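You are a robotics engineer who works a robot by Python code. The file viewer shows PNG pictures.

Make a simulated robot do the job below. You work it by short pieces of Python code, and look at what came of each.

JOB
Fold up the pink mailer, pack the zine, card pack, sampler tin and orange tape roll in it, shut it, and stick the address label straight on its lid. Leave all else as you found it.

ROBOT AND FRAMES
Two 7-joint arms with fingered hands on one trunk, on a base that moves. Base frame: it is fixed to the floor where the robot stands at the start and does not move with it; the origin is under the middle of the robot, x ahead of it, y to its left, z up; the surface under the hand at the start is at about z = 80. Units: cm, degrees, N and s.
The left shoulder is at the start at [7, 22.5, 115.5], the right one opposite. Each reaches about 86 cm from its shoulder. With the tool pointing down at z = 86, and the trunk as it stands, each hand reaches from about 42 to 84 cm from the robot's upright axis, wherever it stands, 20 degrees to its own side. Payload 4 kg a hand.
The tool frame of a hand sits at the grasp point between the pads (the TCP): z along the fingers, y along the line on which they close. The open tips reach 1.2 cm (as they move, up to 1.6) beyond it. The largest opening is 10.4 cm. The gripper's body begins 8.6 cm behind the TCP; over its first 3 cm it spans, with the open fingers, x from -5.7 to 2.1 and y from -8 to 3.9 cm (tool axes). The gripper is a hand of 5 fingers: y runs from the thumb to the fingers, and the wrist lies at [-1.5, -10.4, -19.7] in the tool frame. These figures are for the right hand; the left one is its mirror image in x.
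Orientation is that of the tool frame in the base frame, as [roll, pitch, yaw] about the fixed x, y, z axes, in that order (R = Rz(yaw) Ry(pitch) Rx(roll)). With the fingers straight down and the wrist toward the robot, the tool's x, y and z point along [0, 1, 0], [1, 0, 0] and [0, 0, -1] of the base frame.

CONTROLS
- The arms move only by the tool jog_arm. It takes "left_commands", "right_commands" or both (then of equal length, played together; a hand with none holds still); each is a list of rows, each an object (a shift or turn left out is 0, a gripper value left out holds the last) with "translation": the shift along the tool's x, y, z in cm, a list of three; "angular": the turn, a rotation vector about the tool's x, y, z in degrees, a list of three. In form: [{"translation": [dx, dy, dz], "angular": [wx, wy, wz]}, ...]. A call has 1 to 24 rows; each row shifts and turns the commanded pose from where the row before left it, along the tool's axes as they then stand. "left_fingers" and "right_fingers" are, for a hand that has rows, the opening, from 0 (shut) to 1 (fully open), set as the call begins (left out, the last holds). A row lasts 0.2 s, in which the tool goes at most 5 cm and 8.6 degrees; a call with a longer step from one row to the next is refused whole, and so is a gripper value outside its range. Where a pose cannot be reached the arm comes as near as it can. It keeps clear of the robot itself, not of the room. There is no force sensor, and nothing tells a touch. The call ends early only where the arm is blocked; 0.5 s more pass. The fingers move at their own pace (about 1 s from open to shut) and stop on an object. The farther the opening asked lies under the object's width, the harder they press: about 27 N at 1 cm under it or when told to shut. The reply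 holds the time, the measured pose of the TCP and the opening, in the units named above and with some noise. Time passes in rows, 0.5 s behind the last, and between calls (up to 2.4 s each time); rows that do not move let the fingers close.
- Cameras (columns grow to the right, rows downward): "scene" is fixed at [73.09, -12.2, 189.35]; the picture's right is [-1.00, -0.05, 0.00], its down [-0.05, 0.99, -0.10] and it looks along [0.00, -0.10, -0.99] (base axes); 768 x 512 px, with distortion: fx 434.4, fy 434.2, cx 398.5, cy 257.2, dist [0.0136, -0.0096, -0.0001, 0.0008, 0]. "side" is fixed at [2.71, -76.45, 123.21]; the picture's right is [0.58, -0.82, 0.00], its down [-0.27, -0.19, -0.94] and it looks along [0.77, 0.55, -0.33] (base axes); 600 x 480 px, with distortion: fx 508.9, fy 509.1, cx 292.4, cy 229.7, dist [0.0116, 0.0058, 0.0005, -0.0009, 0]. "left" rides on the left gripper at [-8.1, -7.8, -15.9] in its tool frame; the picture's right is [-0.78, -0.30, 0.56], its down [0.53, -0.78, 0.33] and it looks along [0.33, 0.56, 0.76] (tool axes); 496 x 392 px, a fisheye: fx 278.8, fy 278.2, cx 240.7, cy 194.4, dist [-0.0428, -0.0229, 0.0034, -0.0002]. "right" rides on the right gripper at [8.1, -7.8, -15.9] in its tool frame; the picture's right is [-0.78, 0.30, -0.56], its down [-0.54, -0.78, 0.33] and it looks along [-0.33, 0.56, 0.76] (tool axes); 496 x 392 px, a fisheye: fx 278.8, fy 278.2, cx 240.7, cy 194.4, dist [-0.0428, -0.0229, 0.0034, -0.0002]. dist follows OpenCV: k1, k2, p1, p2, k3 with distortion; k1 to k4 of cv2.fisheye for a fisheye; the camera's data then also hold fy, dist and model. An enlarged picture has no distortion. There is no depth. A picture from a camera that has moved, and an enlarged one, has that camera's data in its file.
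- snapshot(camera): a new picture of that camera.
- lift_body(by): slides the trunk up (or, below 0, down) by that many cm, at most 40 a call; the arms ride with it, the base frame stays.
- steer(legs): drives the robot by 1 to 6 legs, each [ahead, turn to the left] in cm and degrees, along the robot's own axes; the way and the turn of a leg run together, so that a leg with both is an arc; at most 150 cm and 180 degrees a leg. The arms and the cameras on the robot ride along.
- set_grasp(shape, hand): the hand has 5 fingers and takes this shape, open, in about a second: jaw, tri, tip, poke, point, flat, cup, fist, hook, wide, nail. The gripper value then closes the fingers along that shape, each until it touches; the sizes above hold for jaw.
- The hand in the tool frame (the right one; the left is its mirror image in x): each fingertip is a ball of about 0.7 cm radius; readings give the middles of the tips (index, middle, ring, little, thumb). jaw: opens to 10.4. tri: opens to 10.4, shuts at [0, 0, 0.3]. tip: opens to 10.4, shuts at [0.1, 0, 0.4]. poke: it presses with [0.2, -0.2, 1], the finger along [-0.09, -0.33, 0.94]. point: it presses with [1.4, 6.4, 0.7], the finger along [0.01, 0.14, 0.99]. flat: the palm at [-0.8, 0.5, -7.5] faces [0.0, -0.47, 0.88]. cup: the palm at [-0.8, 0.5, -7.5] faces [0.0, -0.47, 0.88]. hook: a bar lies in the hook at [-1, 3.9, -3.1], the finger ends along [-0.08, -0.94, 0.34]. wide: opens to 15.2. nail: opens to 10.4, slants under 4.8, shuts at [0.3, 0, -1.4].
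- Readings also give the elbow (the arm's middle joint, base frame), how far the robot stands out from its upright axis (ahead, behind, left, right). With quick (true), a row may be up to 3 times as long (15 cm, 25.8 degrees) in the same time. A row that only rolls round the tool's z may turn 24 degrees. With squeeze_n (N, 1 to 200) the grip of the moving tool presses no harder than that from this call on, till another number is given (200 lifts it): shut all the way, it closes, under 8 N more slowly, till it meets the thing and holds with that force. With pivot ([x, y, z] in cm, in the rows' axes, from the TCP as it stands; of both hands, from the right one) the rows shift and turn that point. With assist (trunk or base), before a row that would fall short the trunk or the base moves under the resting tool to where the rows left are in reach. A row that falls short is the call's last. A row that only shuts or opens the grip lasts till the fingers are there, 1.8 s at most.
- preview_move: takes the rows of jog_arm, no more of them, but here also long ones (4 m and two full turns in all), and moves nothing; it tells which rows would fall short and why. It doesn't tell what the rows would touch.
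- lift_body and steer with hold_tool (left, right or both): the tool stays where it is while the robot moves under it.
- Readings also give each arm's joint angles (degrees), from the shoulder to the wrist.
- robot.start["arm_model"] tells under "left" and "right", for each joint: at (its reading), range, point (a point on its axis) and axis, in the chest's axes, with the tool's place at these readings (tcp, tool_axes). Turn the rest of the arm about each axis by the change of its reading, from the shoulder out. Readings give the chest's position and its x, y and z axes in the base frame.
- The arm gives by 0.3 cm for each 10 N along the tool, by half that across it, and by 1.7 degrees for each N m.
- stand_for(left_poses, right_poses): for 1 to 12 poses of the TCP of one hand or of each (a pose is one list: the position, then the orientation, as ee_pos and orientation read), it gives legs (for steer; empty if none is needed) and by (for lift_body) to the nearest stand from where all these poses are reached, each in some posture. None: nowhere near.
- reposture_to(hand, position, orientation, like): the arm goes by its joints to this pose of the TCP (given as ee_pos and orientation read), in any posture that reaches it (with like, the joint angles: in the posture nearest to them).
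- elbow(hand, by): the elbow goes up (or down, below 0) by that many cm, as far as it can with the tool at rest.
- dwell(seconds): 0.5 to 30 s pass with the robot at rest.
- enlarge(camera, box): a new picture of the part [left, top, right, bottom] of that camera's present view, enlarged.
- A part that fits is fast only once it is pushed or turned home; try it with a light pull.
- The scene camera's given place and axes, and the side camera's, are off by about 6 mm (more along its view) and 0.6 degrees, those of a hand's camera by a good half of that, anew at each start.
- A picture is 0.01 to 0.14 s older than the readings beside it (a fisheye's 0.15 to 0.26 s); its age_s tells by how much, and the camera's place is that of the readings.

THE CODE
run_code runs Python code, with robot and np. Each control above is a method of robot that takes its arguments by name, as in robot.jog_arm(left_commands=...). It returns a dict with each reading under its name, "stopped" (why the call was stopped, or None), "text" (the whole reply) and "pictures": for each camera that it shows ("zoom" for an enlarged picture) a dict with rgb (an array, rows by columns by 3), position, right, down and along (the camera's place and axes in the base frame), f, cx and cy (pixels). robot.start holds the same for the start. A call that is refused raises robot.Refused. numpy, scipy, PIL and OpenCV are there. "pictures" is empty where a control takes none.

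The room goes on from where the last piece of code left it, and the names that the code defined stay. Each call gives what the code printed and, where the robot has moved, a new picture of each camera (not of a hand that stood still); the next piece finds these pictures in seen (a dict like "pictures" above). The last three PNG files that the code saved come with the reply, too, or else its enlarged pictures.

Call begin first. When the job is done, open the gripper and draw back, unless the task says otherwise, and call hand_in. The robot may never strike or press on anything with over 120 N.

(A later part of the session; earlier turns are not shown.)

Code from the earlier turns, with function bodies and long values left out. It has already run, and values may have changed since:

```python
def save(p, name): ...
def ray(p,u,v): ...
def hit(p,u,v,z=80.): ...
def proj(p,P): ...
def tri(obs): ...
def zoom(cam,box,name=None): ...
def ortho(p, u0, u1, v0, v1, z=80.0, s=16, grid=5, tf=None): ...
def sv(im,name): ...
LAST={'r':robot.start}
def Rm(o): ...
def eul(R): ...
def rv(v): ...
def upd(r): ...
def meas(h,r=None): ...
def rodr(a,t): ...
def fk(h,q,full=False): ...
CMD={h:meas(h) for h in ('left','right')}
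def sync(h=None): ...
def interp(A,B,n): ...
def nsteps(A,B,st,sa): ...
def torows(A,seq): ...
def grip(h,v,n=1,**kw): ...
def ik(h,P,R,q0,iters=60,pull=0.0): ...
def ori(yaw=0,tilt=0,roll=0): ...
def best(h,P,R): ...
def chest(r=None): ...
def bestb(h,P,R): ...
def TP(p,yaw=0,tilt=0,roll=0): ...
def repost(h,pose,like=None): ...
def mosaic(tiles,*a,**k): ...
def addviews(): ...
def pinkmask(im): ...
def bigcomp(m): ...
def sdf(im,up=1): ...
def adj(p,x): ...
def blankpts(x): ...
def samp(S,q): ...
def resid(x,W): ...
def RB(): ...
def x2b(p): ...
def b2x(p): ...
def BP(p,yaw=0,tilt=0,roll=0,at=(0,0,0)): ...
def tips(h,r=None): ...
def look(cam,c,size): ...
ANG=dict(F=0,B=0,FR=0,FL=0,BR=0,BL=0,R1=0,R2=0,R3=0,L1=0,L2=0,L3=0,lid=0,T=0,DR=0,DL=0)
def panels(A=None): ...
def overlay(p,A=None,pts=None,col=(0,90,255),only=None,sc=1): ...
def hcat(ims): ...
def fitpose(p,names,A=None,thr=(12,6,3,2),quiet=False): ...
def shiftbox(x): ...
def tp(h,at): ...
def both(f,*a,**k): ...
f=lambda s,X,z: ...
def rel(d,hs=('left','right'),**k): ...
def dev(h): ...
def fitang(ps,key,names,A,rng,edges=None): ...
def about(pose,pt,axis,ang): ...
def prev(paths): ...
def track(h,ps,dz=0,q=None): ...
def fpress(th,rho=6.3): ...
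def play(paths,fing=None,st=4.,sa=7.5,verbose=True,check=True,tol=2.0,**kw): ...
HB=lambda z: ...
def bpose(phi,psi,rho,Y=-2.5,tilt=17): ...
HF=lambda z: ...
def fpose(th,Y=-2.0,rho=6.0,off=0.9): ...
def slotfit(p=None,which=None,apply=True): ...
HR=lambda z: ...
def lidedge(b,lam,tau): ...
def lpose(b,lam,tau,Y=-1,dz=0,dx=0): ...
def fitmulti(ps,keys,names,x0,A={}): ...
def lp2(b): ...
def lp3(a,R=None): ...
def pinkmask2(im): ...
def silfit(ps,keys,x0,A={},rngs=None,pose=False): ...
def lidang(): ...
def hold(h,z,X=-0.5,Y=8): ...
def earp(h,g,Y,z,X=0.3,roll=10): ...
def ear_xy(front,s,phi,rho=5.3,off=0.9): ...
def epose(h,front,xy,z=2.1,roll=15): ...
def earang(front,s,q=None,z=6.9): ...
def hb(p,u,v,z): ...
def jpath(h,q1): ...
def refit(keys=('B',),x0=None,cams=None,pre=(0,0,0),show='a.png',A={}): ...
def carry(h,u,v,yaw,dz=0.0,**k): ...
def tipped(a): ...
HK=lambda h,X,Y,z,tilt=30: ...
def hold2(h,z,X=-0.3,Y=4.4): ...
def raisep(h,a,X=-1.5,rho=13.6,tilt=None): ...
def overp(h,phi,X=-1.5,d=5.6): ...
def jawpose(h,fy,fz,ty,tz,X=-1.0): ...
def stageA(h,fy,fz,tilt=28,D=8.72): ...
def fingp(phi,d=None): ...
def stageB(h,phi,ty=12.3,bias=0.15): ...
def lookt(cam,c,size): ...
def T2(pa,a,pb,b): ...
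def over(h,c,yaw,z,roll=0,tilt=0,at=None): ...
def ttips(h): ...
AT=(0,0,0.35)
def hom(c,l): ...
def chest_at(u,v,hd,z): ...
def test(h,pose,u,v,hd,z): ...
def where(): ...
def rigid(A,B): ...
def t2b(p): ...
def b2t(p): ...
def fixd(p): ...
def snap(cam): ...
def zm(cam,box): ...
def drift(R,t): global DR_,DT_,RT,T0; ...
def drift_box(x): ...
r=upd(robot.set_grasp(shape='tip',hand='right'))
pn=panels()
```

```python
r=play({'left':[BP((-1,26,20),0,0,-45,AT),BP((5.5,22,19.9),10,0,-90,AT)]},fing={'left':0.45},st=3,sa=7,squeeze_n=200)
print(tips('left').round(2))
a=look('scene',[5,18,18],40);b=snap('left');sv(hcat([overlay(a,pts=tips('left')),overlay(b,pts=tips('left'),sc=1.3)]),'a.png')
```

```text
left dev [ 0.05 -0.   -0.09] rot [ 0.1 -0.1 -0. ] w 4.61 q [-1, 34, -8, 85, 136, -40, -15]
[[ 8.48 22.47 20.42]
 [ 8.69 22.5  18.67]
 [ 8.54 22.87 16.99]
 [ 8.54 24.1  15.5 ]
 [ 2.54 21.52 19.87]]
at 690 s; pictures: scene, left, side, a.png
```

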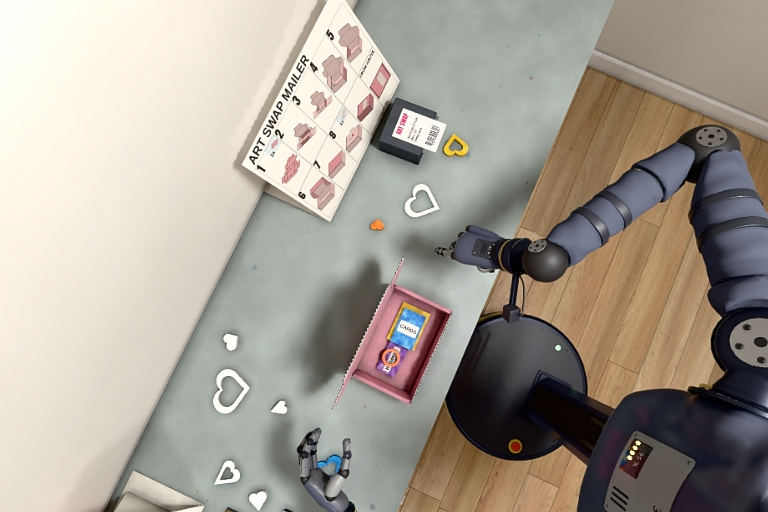

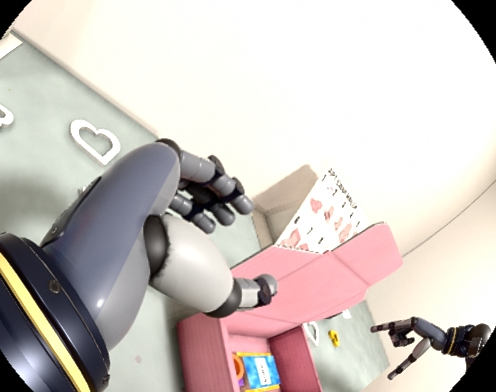

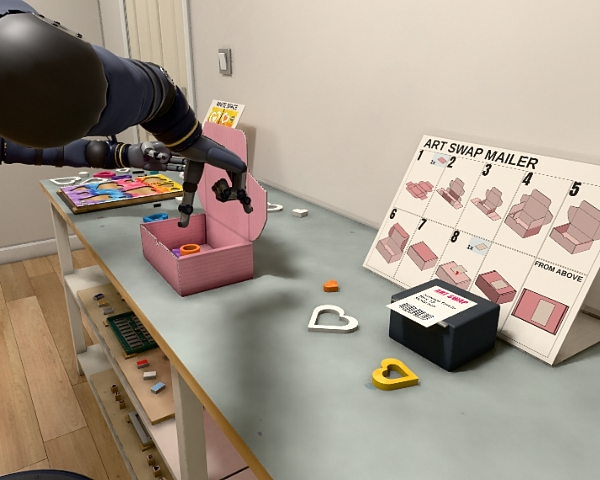

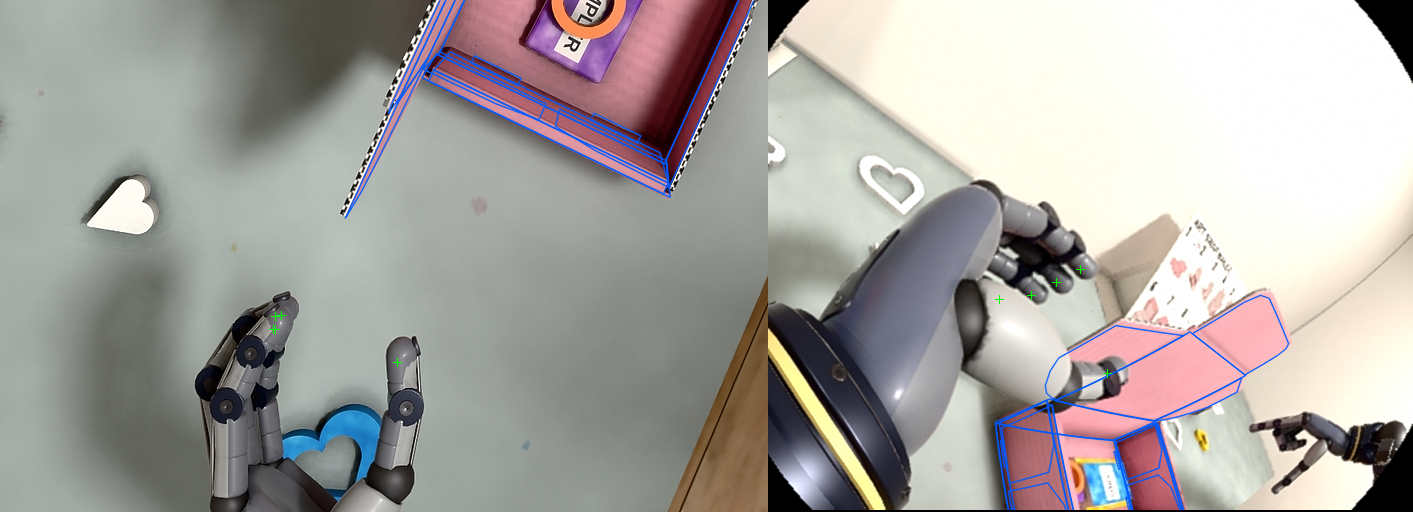

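```python
r=play({'left':[BP((7.6,19,19.9),8,0,-90,AT),BP((7.7,10.3,19.9),8,0,-90,AT)]},st=2)
print(tips('left').round(2))
r=grip('left',0.0,8,squeeze_n=20); print(r['left_width'],r['left_fingertips'],dev('left')); print(tips('left').round(2))
a=look('scene',[5,12,18],32);b=look('side',[5,0,14],50);sv(hcat([overlay(a,pts=tips('left')),overlay(b,pts=tips('left'))]),'a.png')
```

```text
left dev [ 0.01  0.02 -0.02] rot [ 0.  -0.1 -0. ] w 4.61 q [6, 26, -20, 87, 128, -28, -13]
[[10.65 10.69 20.5 ]
 [10.85 10.71 18.75]
 [10.72 11.08 17.07]
 [10.77 12.31 15.57]
 [ 4.68  9.95 19.93]]
0.04 [[-0.46, 0.57, 0.36], [1.2, 0.51, 0.24], [2.79, 0.39, 0.04], [4.29, 0.42, -1.24], [-0.09, -0.69, 0.23]] [ 0.01  0.15 -0.2 ]
[[ 8.27 10.52 20.16]
 [ 8.2  10.63 18.5 ]
 [ 8.06 10.82 16.91]
 [ 7.92 12.09 15.41]
 [ 7.01 10.47 19.79]]
at 698 s; pictures: scene, left, side, a.png
```

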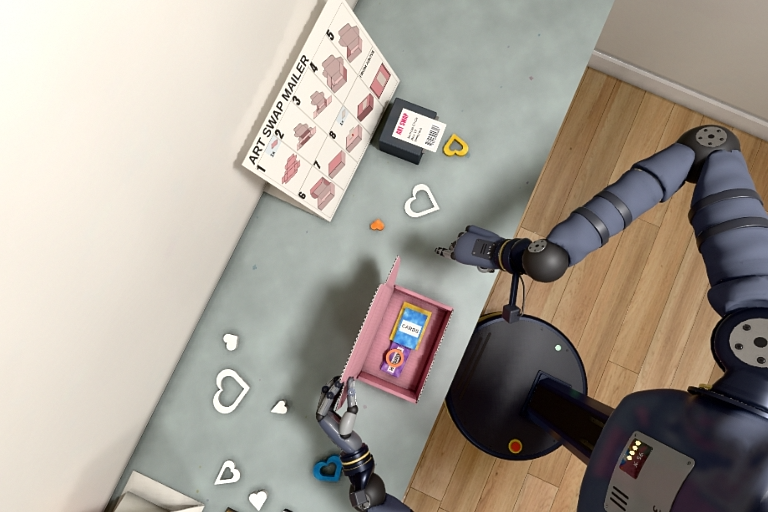

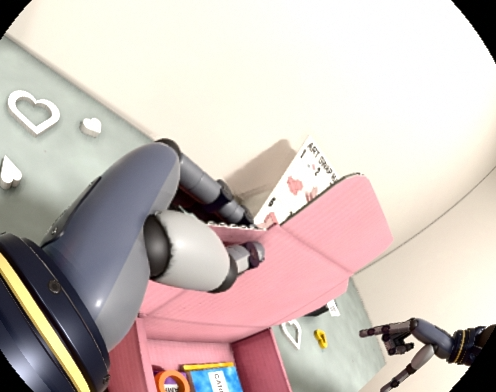

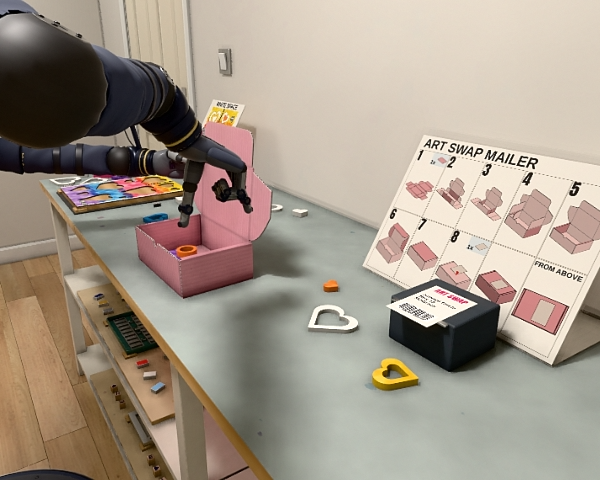

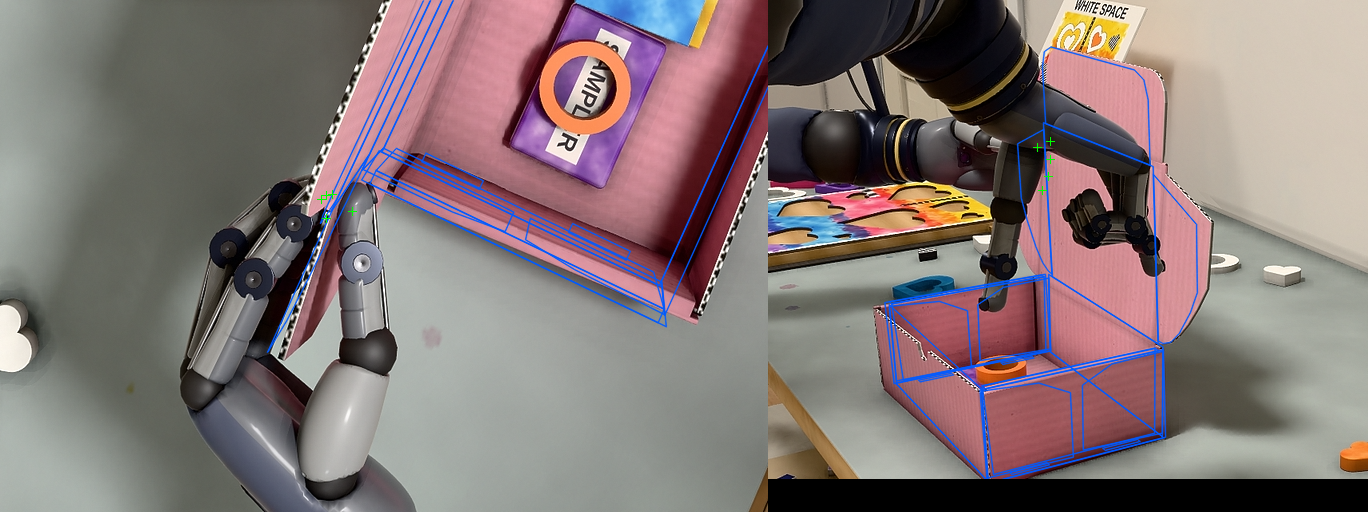

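```python
ps=refit(('lid','DL'),x0=[-4,0],pre=(-0.6,0,4),cams=('right','left'))
print(tips('left').round(2)); pn=panels(); print(pn['T'].round(2))
```

```text
{'lid': -2.5, 'DL': 7.9} [65.98 23.19 79.95] -18.7
[[ 9.41 10.46 20.16]
 [ 9.35 10.58 18.5 ]
 [ 9.22 10.77 16.91]
 [ 9.14 12.06 15.41]
 [ 8.14 10.48 19.79]]
[[ 8.83 -9.9  21.84]
 [ 9.25 -9.9  26.72]
 [ 9.37 -9.3  28.12]
 [ 9.42 -7.8  28.67]
 [ 9.42  7.8  28.67]
 [ 9.37  9.3  28.12]
 [ 9.25  9.9  26.72]
 [ 8.83  9.9  21.84]]
at 700 s; pictures: a.png
```

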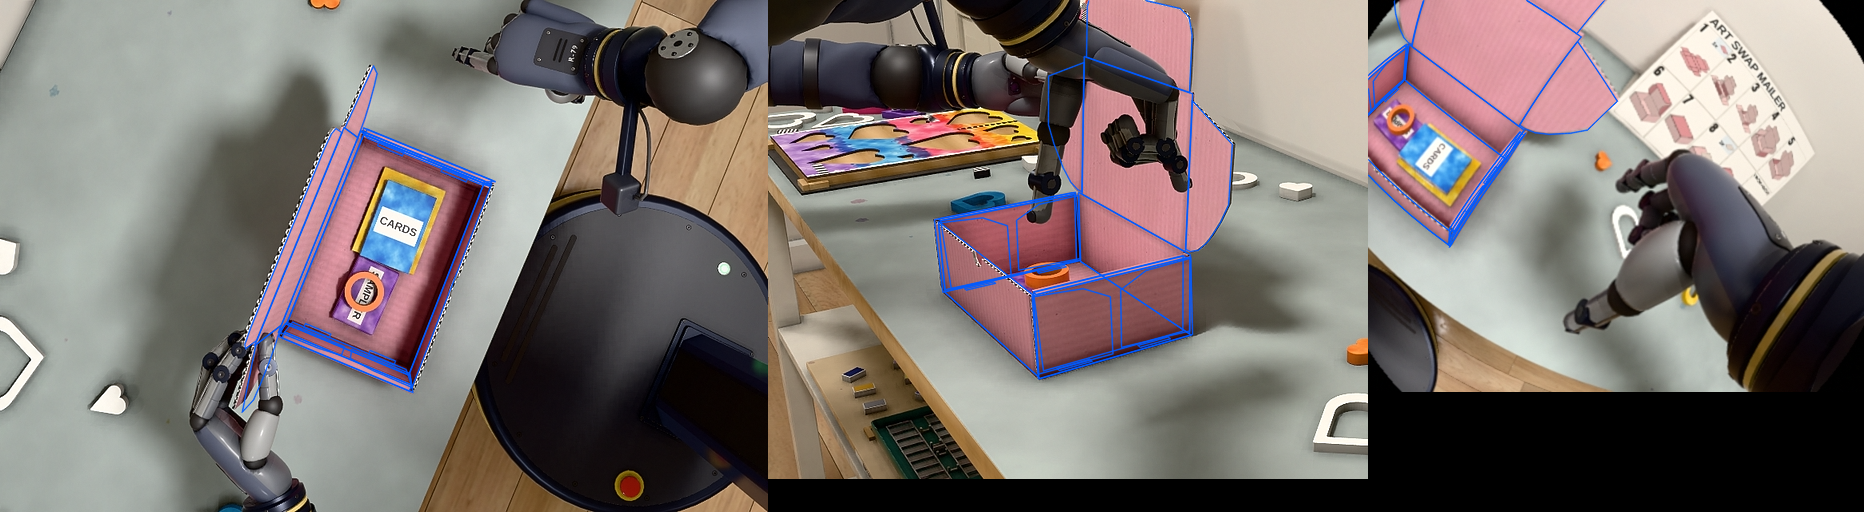

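```python
ANG['DL']=0
IT=(0.13,5.82,0.24)
r=play({'right':[BP((1,-20,33),0,0,0,IT),BP((11.5,7.3,32.5),0,0,0,IT),BP((11.3,7.3,27.7),0,0,0,IT)]},st=3,squeeze_n=200,fing={'right':1.0})
print(tips('right').round(2),b2x(r['right_elbow']))
a=look('side',[6,5,24],32);b=snap('left');sv(hcat([overlay(a,pts=tips('right')),overlay(b,pts=tips('right'),sc=1.3)]),'a.png')
```

```text
right dev [-0.1  -0.16 -0.18] rot [ 0.2 -0.  -0.1] w 9.22 q [70, 9, -77, 100, 35, -95, 77]
[[11.15  7.   27.52]
 [ 4.95  6.1  32.46]
 [ 4.6   4.51 33.33]
 [ 4.39  3.35 34.  ]
 [-0.53  7.1  27.59]] [-10.9  -24.71  41.58]
at 707 s; pictures: scene, right, side, a.png
```

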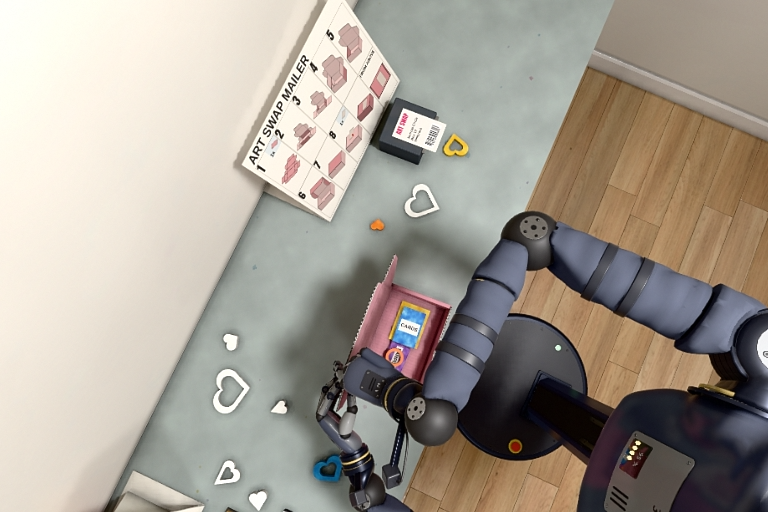

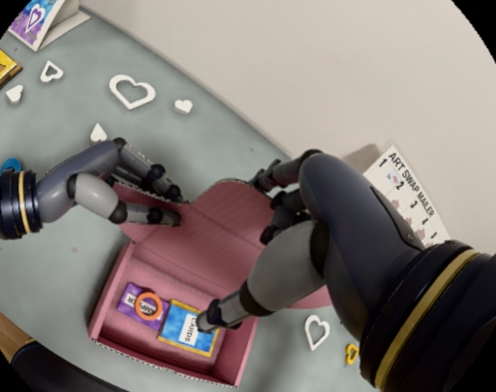

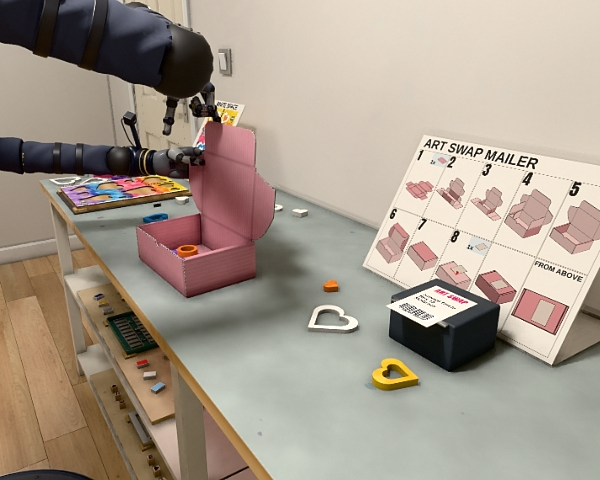

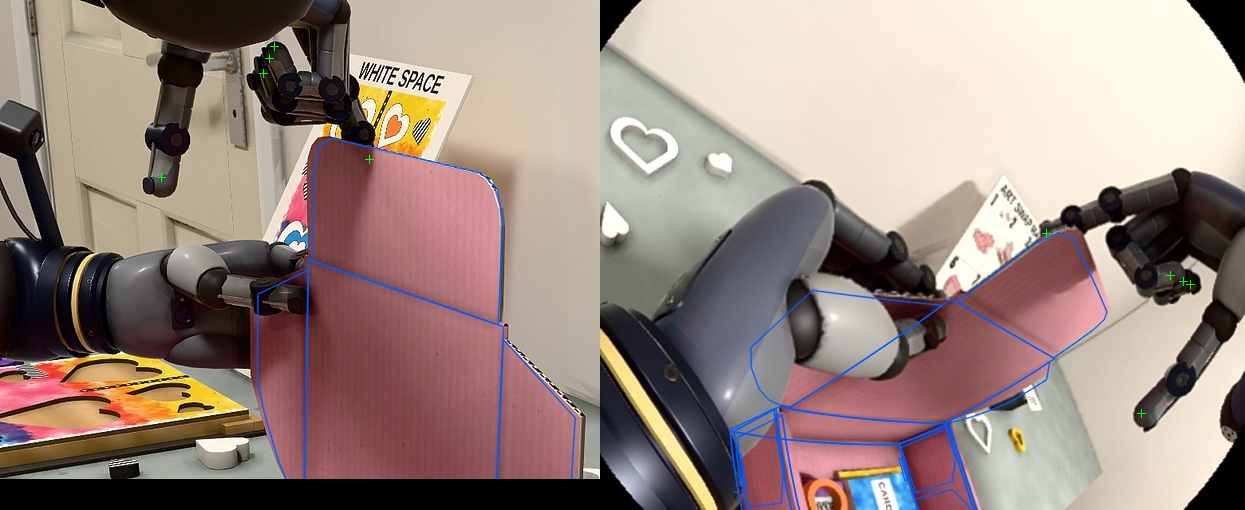

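```python
TC=np.array([8.75,21.84])
def tuckpt(th,Y=7.7,L0=5.9,C=None):
    C=TC if C is None else C
    t=np.radians(th);L=L0-0.6*np.radians(max(th+5,0))
    p=C+L*np.array([-np.sin(t),np.cos(t)])+0.83*np.array([np.cos(t),np.sin(t)]);return (p[0],Y,p[1])
grip('left',0.0,1,squeeze_n=30)
r=play({'right':[BP(tuckpt(t),0,0,0,IT) for t in (-10,-3,5,12,19,26,33,40)]},st=1.0)
print(tips('right').round(2)[0],tuckpt(40),dev('left'),r['left_fingertips'])
a=look('side',[5,0,16],50);b=snap('left');sv(hcat([overlay(a,{'T':45}),overlay(b,{'T':45},pts=tips('right'),sc=1.3)]),'a.png')
```

```text
right dev [ 0.08 -0.21  0.16] rot [ 0.2 -0.4 -0.2] w 9.16 q [67, 9, -80, 109, 32, -101, 84]
[ 5.63  7.26 26.63] (np.float64(5.896276515499637), 7.7, np.float64(26.53218599121792)) [-0.05  0.08  0.01] [[-0.51, 0.42, 0.39], [1.15, 0.48, 0.31], [2.7, 0.53, -0.03], [4.42, 0.24, -1.21], [0.08, -0.77, 0.29]]
at 713 s; pictures: scene, right, side, a.png
```

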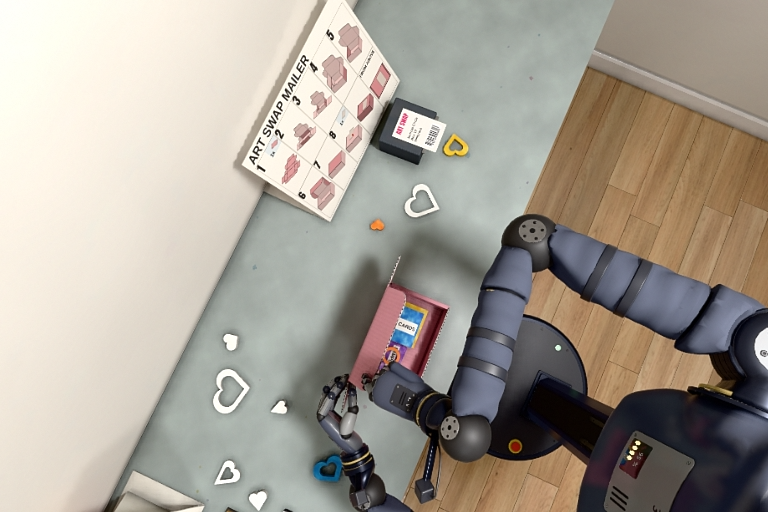

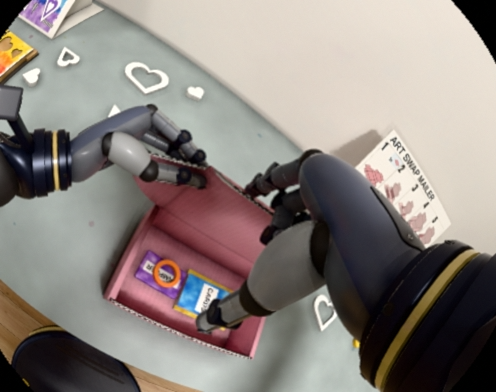

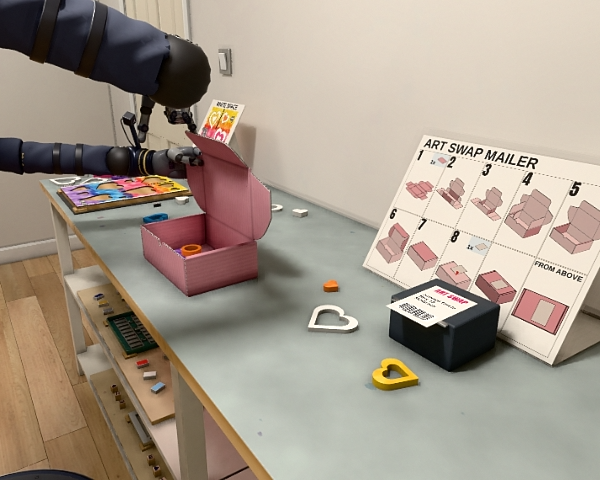

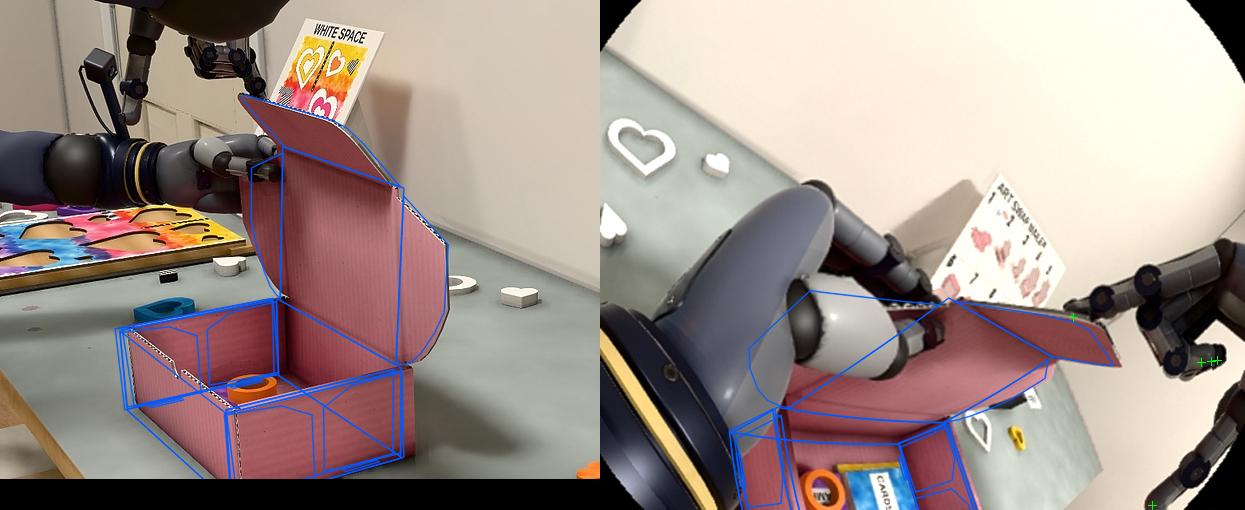

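```python
r=play({'right':[BP(tuckpt(t),0,0,0,IT) for t in (47,54,61,68,75,82,89,95)]},st=1.0)
print(tips('right').round(2)[0],tuckpt(95),dev('left'),r['left_fingertips'])
ps=[look('scene',[0,0,3],85),look('side',[0,-3,8],55),snap('left'),snap('right')]
F_=silfit(ps,['lid','T'],[5,92],pose=True);print(F_)
a=look('side',[5,0,16],50);b=snap('left');sv(hcat([overlay(a,only=[]),overlay(b,only=[],pts=tips('right'),sc=1.3)]),'a.png')
```

```text
right dev [-0.02  0.09  0.08] rot [ 0.3 -0.5 -0.1] w 9.2 q [64, 10, -85, 110, 28, -99, 88]
[ 3.21  7.77 22.24] (np.float64(3.8433246631348545), 7.7, np.float64(22.243891997583034)) [0.02 0.09 0.03] [[-0.51, 0.42, 0.39], [1.14, 0.42, 0.38], [2.71, 0.5, 0.0], [4.4, 0.16, -1.17], [-0.01, -0.78, 0.29]]
{'lid': 1.7, 'T': 93.7, 'pose': array([ 0.93, -0.  ,  0.18])}
at 721 s; pictures: scene, right, side, a.png
```

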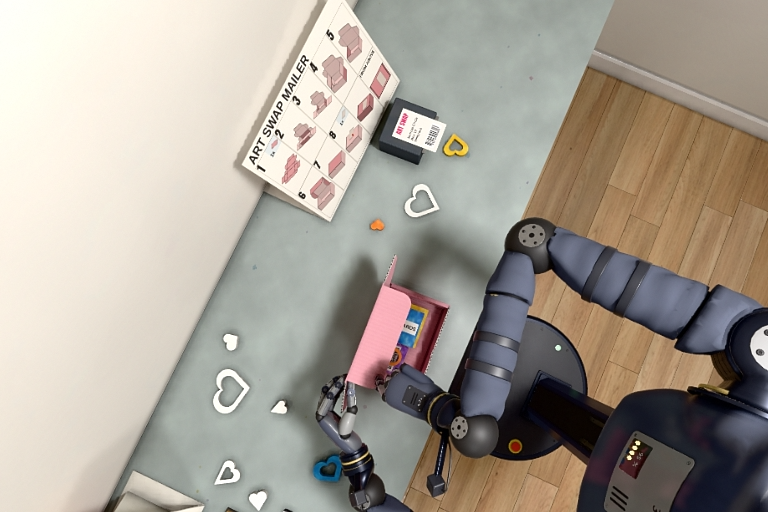

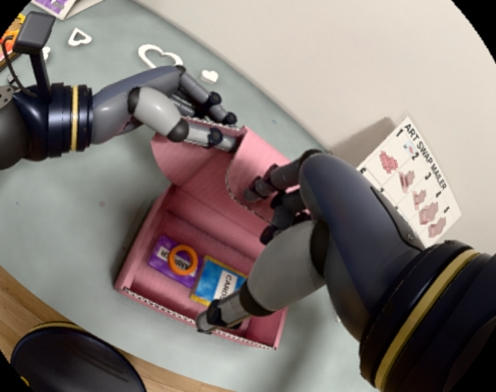

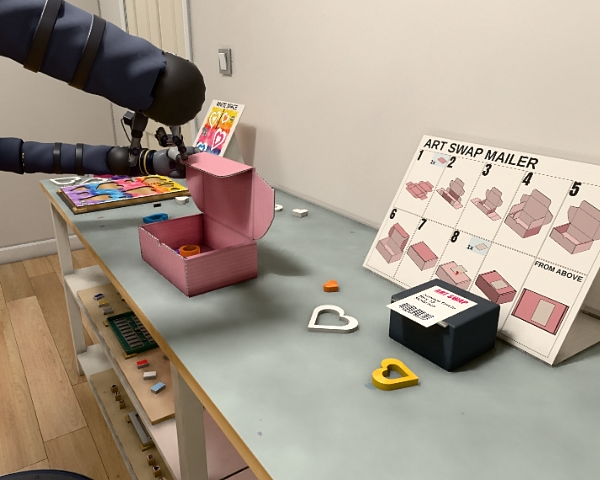

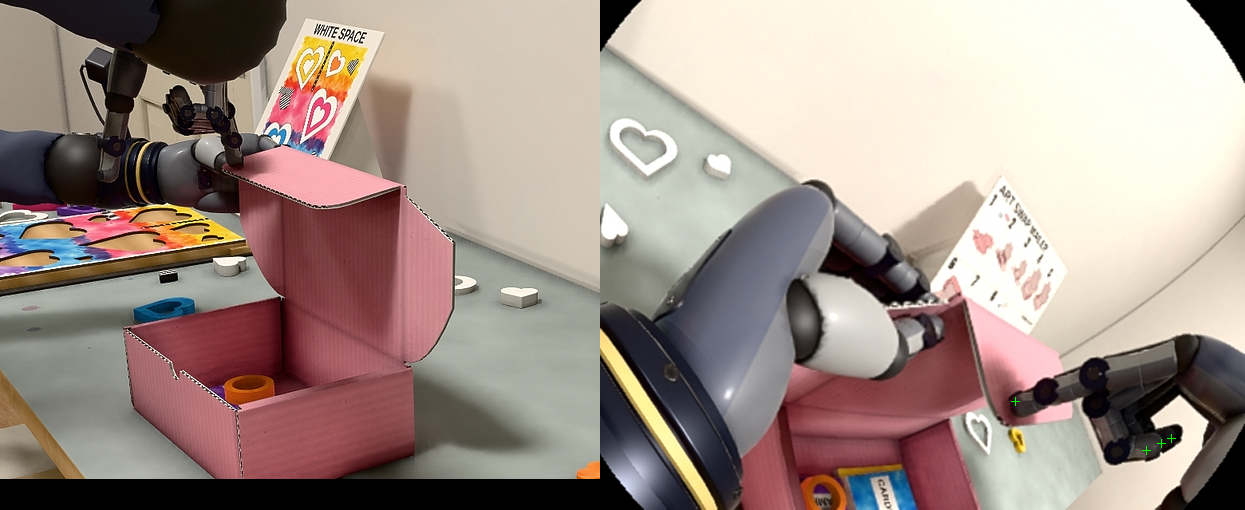

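```python
r=play({'right':[BP(tuckpt(t),0,0,0,IT) for t in (99,103,103,103)]},st=1.0)
ps=[look('scene',[0,0,3],85),look('side',[0,-3,8],55),snap('left'),snap('right')]
print(silfit(ps,['lid','T'],[3,100],pose=True))
r=play({'right':[BP(tuckpt(t),0,0,0,IT) for t in (95,85,75,65,55)]+[BP((4.5,7.0,29),0,0,0,IT),BP((1,-20,31),0,0,0,IT)]},st=2.5)
ps=refit(('lid','T'),x0=[0,70],cams=('right','left'))
```

```text
right dev [-0.02  0.05  0.09] rot [ 0.1 -0.3 -0. ] w 9.13 q [63, 10, -86, 110, 27, -98, 88]
{'lid': -1.8, 'T': 103.7, 'pose': array([ 0.63, -0.17,  1.85])}
right dev [ 0.13 -0.07 -0.3 ] rot [ 0.1  0.1 -0. ] w 9.82 q [71, 66, -73, 138, 50, -81, 69]
{'lid': -4.2, 'T': 74.2} [66.41 22.91 79.95] -15.5
at 731 s; pictures: scene, right, side, a.png
```

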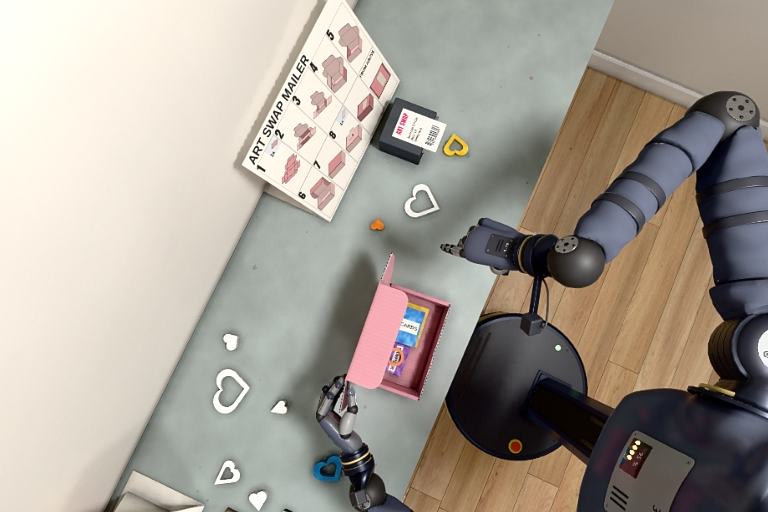

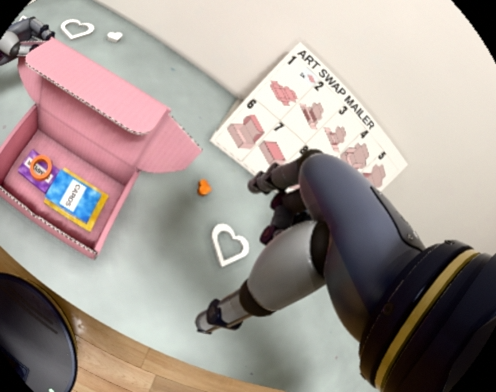

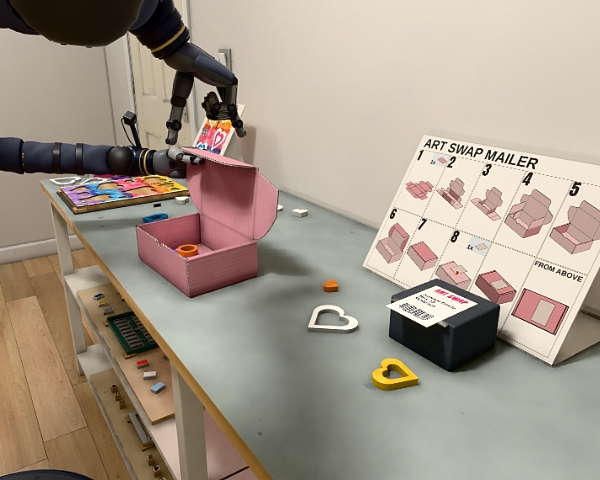

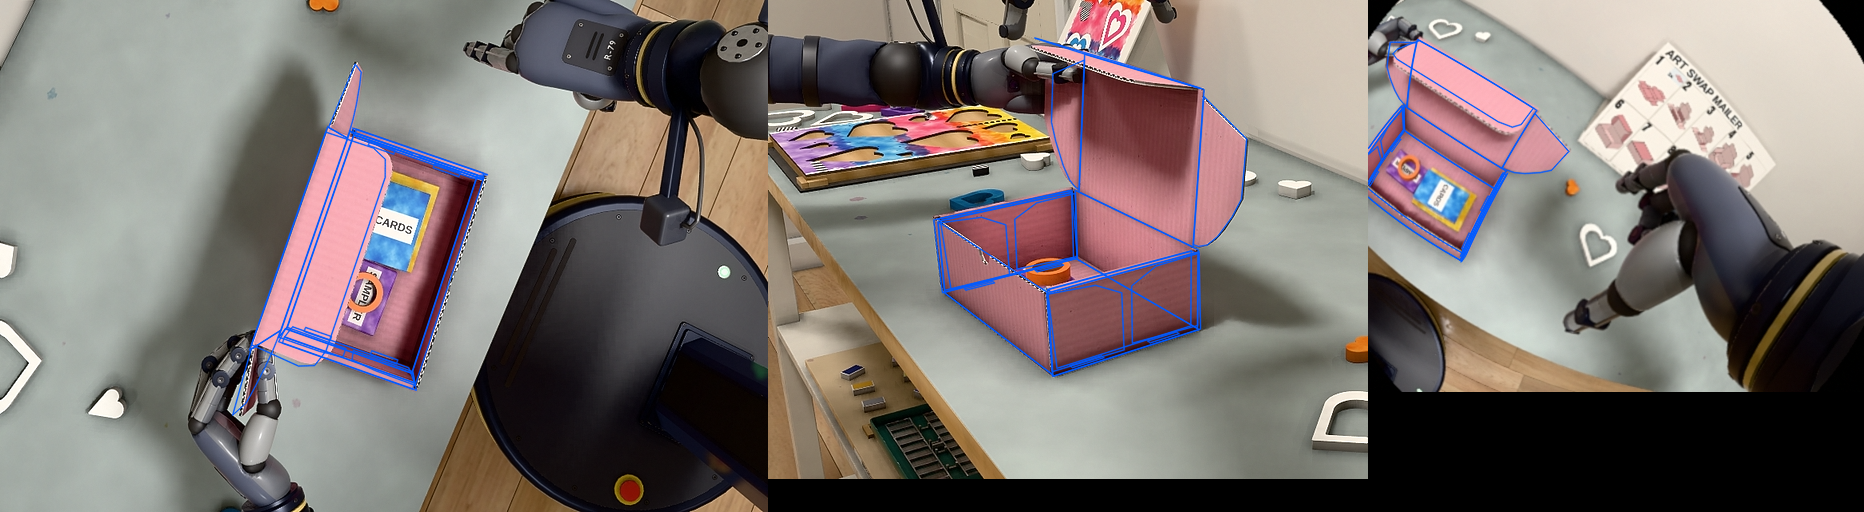

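```python
grip('left',0.45,6,squeeze_n=200)
r=play({'left':[BP((8.3,21.5,17.2),6,4,-90,AT)]},st=2.5)
r=upd(robot.set_grasp(shape='jaw',hand='right')); sync('right')
r=play({'right':[BP((-1,-27,22),0,0,45,AT),BP((7,-23,17.2),-6,4,90,AT)]},fing={'right':0.45},st=3,sa=7)
ps=refit(('lid','T','DL','DR'),x0=[0,74,0,0],cams=('right','left'))
print(tips('left').round(2),tips('right').round(2))
```

```text
left dev [0.04 0.04 0.12] rot [ 0.   0.2 -0.2] w 4.65 q [-1, 27, -5, 79, 135, -43, -24]
right dev [0.02 0.1  0.2 ] rot [-0.  -0.1  0. ] w 4.66 q [23, 36, -30, 54, 154, -59, -32]
{'lid': -1.5, 'T': 77.4, 'DL': 2.9, 'DR': 1.1} [66.63 23.02 79.95] -16.0
[[10.89 21.86 18.14]
 [11.1  21.84 16.38]
 [11.22 22.2  14.85]
 [11.44 23.55 13.25]
 [ 4.88 21.31 17.17]] [[ 10.02 -23.18  18.21]
 [ 10.07 -23.11  16.54]
 [ 10.22 -23.62  14.9 ]
 [ 10.43 -24.83  13.34]
 [  3.87 -22.61  17.18]]
at 740 s; pictures: scene, right, left, side, a.png
```

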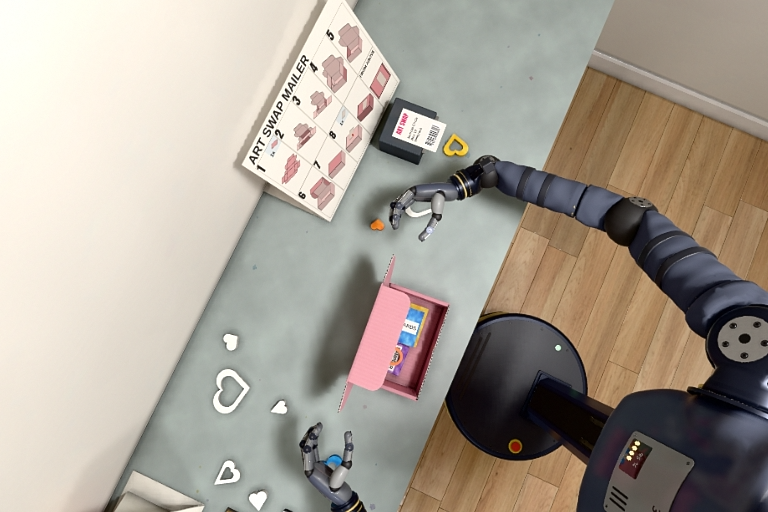

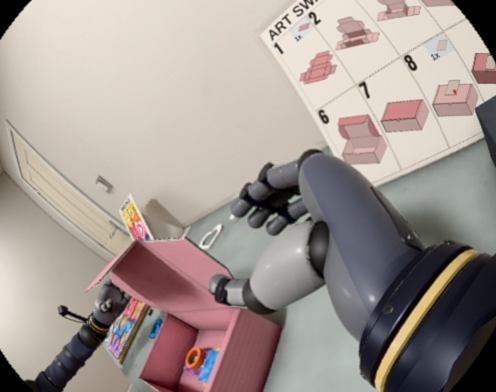

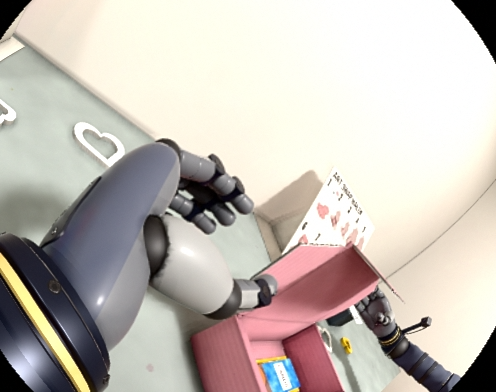

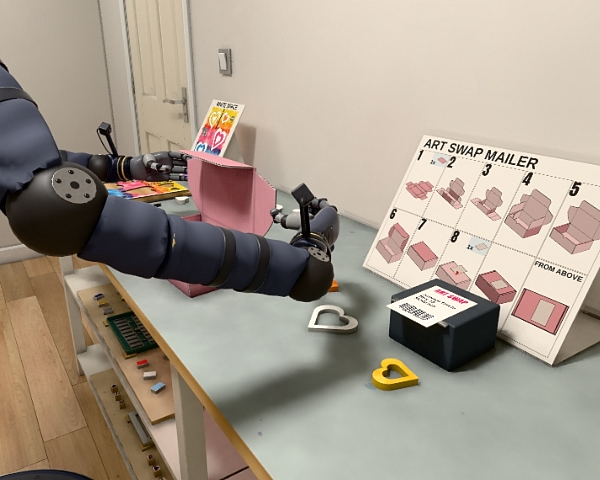

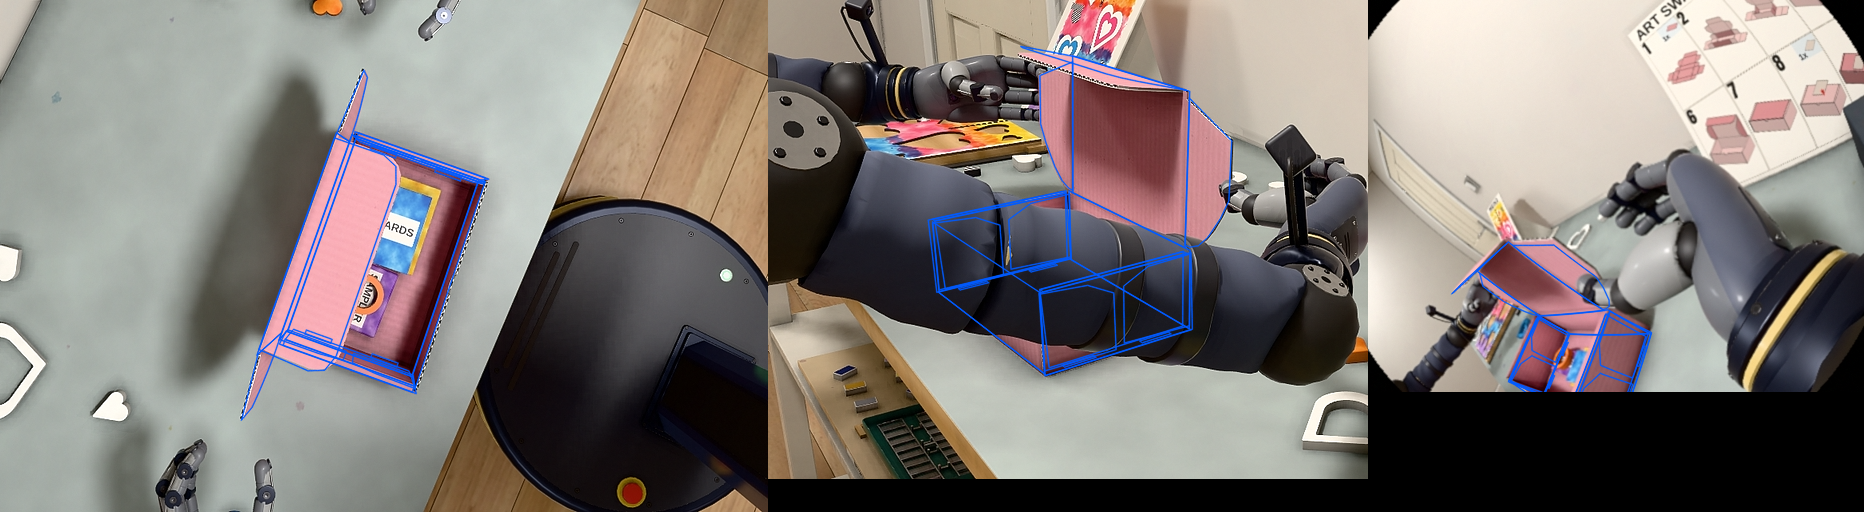

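```python
def crease(s,z=17.2):
    P=panels()['lid'];a,b=(P[0],P[1]) if s<0 else (P[3],P[2]);d=(b-a)/np.linalg.norm(b-a);return a+d*(z-a[2])/d[2],d
def dpose(h,psi,al,L=1.6,z=17.2):
    """hand turned by psi about the crease, pinch point on the flap folded by al"""
    s=1 if h=='left' else -1;c,d=crease(s,z)
    R=RB()@rv(d*s*psi)@ori(0,0,-90*s);p=c+rv(d*s*al)@np.array([0,s*L,0])
    return (x2b(p)-R@np.array(AT),R)
HH=('left','right')
r=play({h:[dpose(h,4,0,9),dpose(h,4,0)] for h in HH},st=2)
print(tips('left').round(2),tips('right').round(2))
SEQ=[(10,0),(17,2),(24,8),(31,15),(38,22),(45,29),(52,36),(59,43),(66,50),(72,56),(78,62)]
prev({h:[dpose(h,*x) for x in SEQ] for h in HH})
a=look('scene',[5,0,15],60);sv(overlay(a,pts=np.r_[tips('left'),tips('right')]),'a.png')
```

```text
left dev [-0.09 -0.12  0.11] rot [ 0.5  0.  -0.1] w 4.65 q [3, 24, -16, 84, 128, -32, -17]
right dev [-0.12  0.23  0.16] rot [ 0.  -0.2 -0. ] w 4.66 q [19, 26, -26, 67, 136, -46, -20]
[[11.13 12.06 17.94]
 [11.22 12.05 16.18]
 [11.25 12.43 14.64]
 [11.42 13.77 13.04]
 [ 5.05 11.79 17.38]] [[ 11.26 -11.94  17.96]
 [ 11.2  -11.87  16.29]
 [ 11.25 -12.37  14.64]
 [ 11.38 -13.57  13.07]
 [  5.04 -11.53  17.35]]
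left hand would fall short: row 7, 8, 9, 10, 11 (row 7: the arm would meet the robot's body; short by 0.2 cm and 7.0 degrees; another posture of the arm reaches the last pose; with assist the robot looks for a place from which the rows are in reach)
right hand would fall short: row 9, 10, 11 (row 9: the arm would meet the robot's body; short by 0.2 cm and 7.0 degrees; another posture of the arm reaches the last pose; with assist the robot looks for a place from which the rows are in reach)
left fingertips at the last pose, as now bent (base frame): [[79.6, 9.4, 98.0], [79.5, 9.6, 96.3], [79.2, 10.0, 94.7], [78.2, 10.8, 93.2], [76.6, 4.2, 97.0]]
right fingertips at the last pose, as now bent (base frame): [[71.8, -17.6, 98.2], [71.7, -17.5, 96.5], [71.2, -17.7, 94.9], [69.9, -17.9, 93.4], [72.1, -11.4, 97.2]]
at 742 s; pictures: scene, right, left, side, a.png
```

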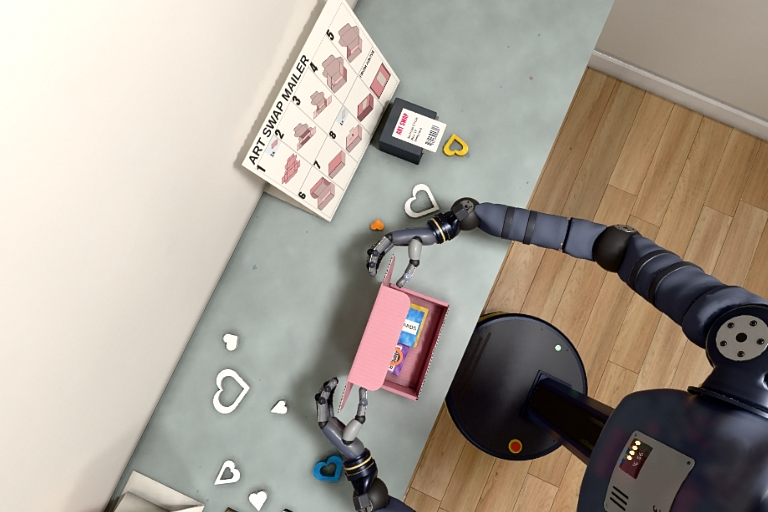

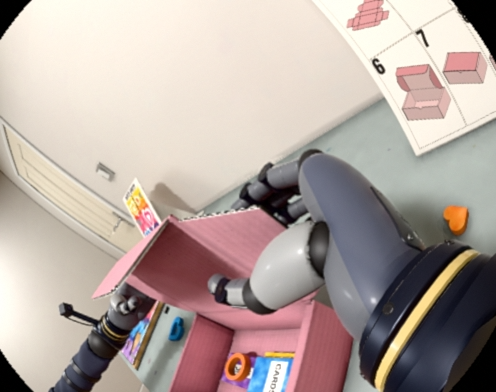

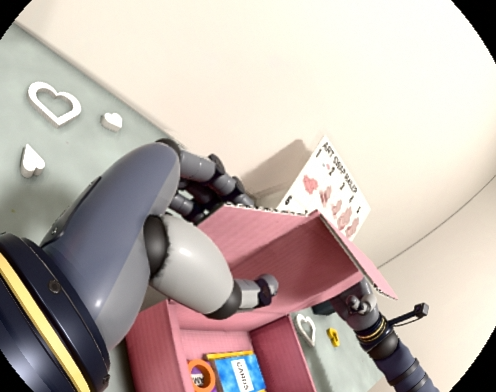

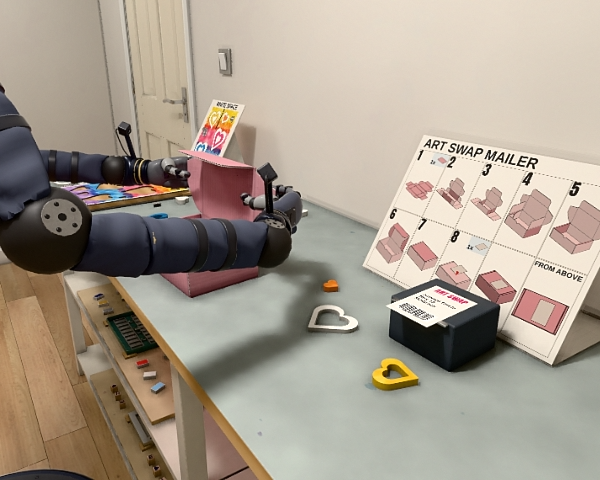

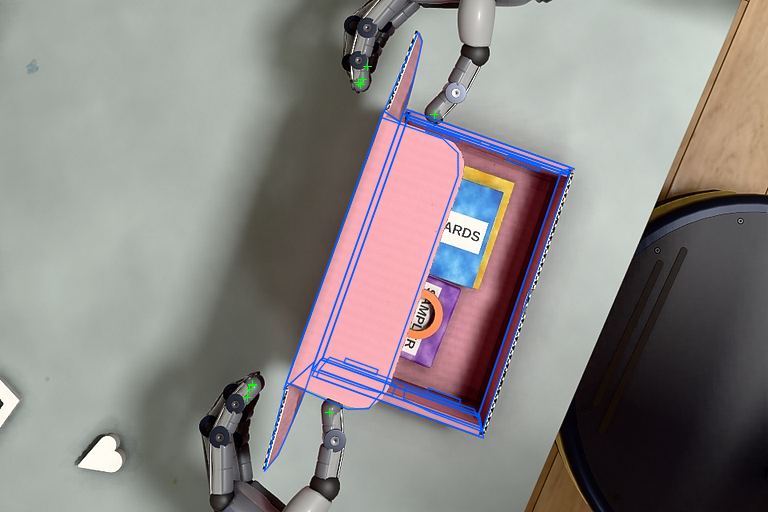

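```python
r=play({h:[dpose(h,4,0,11)] for h in HH},st=3)
r=play({'left':[BP((2,30,24),25,0,-90,AT)],'right':[BP((2,-30,24),-25,0,90,AT)]},st=3,sa=6)
c,C=chest();QQ={}
for h in HH:
    pose=CMD[h]
    o=ik(h,C.T@(pose[0]-c),C.T@pose[1],np.array([35,55,-70,95,70,35,60.]),pull=15);print(h,o[0].round(0),round(o[1],2),round(o[2]),b2x(c+C@o[3][3]).round(0));QQ[h]=o[0]
    jpath(h,o[0])
    q=o[0]
    for x in [(4,0)]+SEQ[1::2]+[SEQ[-1]]:
        pose=dpose(h,*x);o=ik(h,C.T@(pose[0]-c),C.T@pose[1],q,pull=15);q=o[0];print('  ',x,q.round(0),round(o[1],2),b2x(c+C@o[3][3]).round(0))
```

```text
left dev [0.02 0.07 0.2 ] rot [ 0.5  0.  -0.1] w 4.65 q [1, 31, -9, 79, 135, -42, -19]
right dev [-0.04  0.04  0.27] rot [-0.  -0.3 -0. ] w 4.66 q [23, 31, -23, 54, 140, -59, -22]
left dev [ 0.03 -0.27  0.14] rot [ 0.2  0.1 -0.3] w 4.65 q [-27, 32, 11, 109, 137, -21, -15]
right dev [-0.01  0.06  0.26] rot [-0.   0.1  0.3] w 4.66 q [-6, 41, 0, 89, 140, -36, -11]
left [ 10.  78. -64. 109.  81.  47.  69.] 0.0 35 [-32.  59.  44.]
0.0 tcp [ 2. 30. 24.] wrist [-16.  44.  22.] cam [-12.  41.  32.]
0.17 tcp [ 4. 26. 22.] wrist [-13.  40.  23.] cam [-8. 38. 32.]
0.33 tcp [ 6. 24. 21.] wrist [-12.  38.  23.] cam [-6. 35. 32.]
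0.5 tcp [ 6. 24. 20.] wrist [-12.  37.  23.] cam [-6. 34. 31.]
0.67 tcp [ 6. 25. 21.] wrist [-13.  38.  22.] cam [-7. 35. 31.]
0.83 tcp [ 4. 27. 22.] wrist [-14.  40.  22.] cam [-9. 37. 31.]
1.0 tcp [ 2. 30. 24.] wrist [-16.  44.  23.] cam [-12.  41.  32.]
   (4, 0) [ 32.  48. -74.  84.  49.  31.  93.] 0.0 [-22.  49.  33.]
   (17, 2) [ 13.  42. -51.  92.  67.  21.  63.] 0.0 [-28.  48.  28.]
   (31, 15) [ -5.  25. -27.  98.  84.  14.  25.] 0.0 [-37.  41.  22.]
   (45, 29) [ -9.  14. -24. 100.  94.  25.   3.] 0.0 [-40.  35.  21.]
   (59, 43) [ -7.  10. -32.  99.  94.  45.  -1.] 0.0 [-39.  33.  20.]
   (72, 56) [ -3.   5. -38.  93.  93.  63.  -3.] 0.0 [-38.  29.  20.]
   (78, 62) [ -1.   2. -39.  90.  92.  71.  -3.] 0.0 [-37.  27.  20.]
right [ 34.  71. -76.  89.  52.  41. 105.] 0.0 55 [-39. -48.  43.]
0.0 tcp [  2. -30.  24.] wrist [-16. -44.  23.] cam [-12. -41.  32.]
0.17 tcp [  5. -29.  20.] wrist [-13. -41.  23.] cam [ -7. -39.  32.]
0.33 tcp [  8. -30.  18.] wrist [-12. -40.  24.] cam [ -5. -37.  31.]
0.5 tcp [  9. -31.  18.] wrist [-11. -39.  23.] cam [ -4. -37.  31.]
0.67 tcp [  9. -32.  20.] wrist [-12. -40.  23.] cam [ -6. -37.  32.]
0.83 tcp [  7. -31.  23.] wrist [-13. -41.  23.] cam [ -9. -39.  32.]
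1.0 tcp [  2. -30.  24.] wrist [-16. -44.  23.] cam [-12. -41.  32.]
   (4, 0) [ 47.  42. -88.  66.  31.  43. 119.] 0.0 [-27. -40.  35.]
   (17, 2) [ 35.  45. -74.  79.  45.  30.  98.] 0.0 [-31. -40.  33.]
   (31, 15) [ 13.  38. -46.  89.  62.  17.  65.] 0.0 [-38. -37.  27.]
   (45, 29) [ -4.  14. -17.  95.  69.   4.  30.] 0.0 [-44. -24.  20.]
   (59, 43) [-10.  -5.  -7.  97.  74.   6.   6.] 0.0 [-46. -13.  20.]
   (72, 56) [ -5.   5. -28.  95.  92.  40.  -3.] 0.0 [-44. -19.  20.]
   (78, 62) [ -1.   7. -35.  93.  95.  54.  -3.] 0.0 [-42. -20.  20.]
at 745 s; pictures: scene, right, left, side
```

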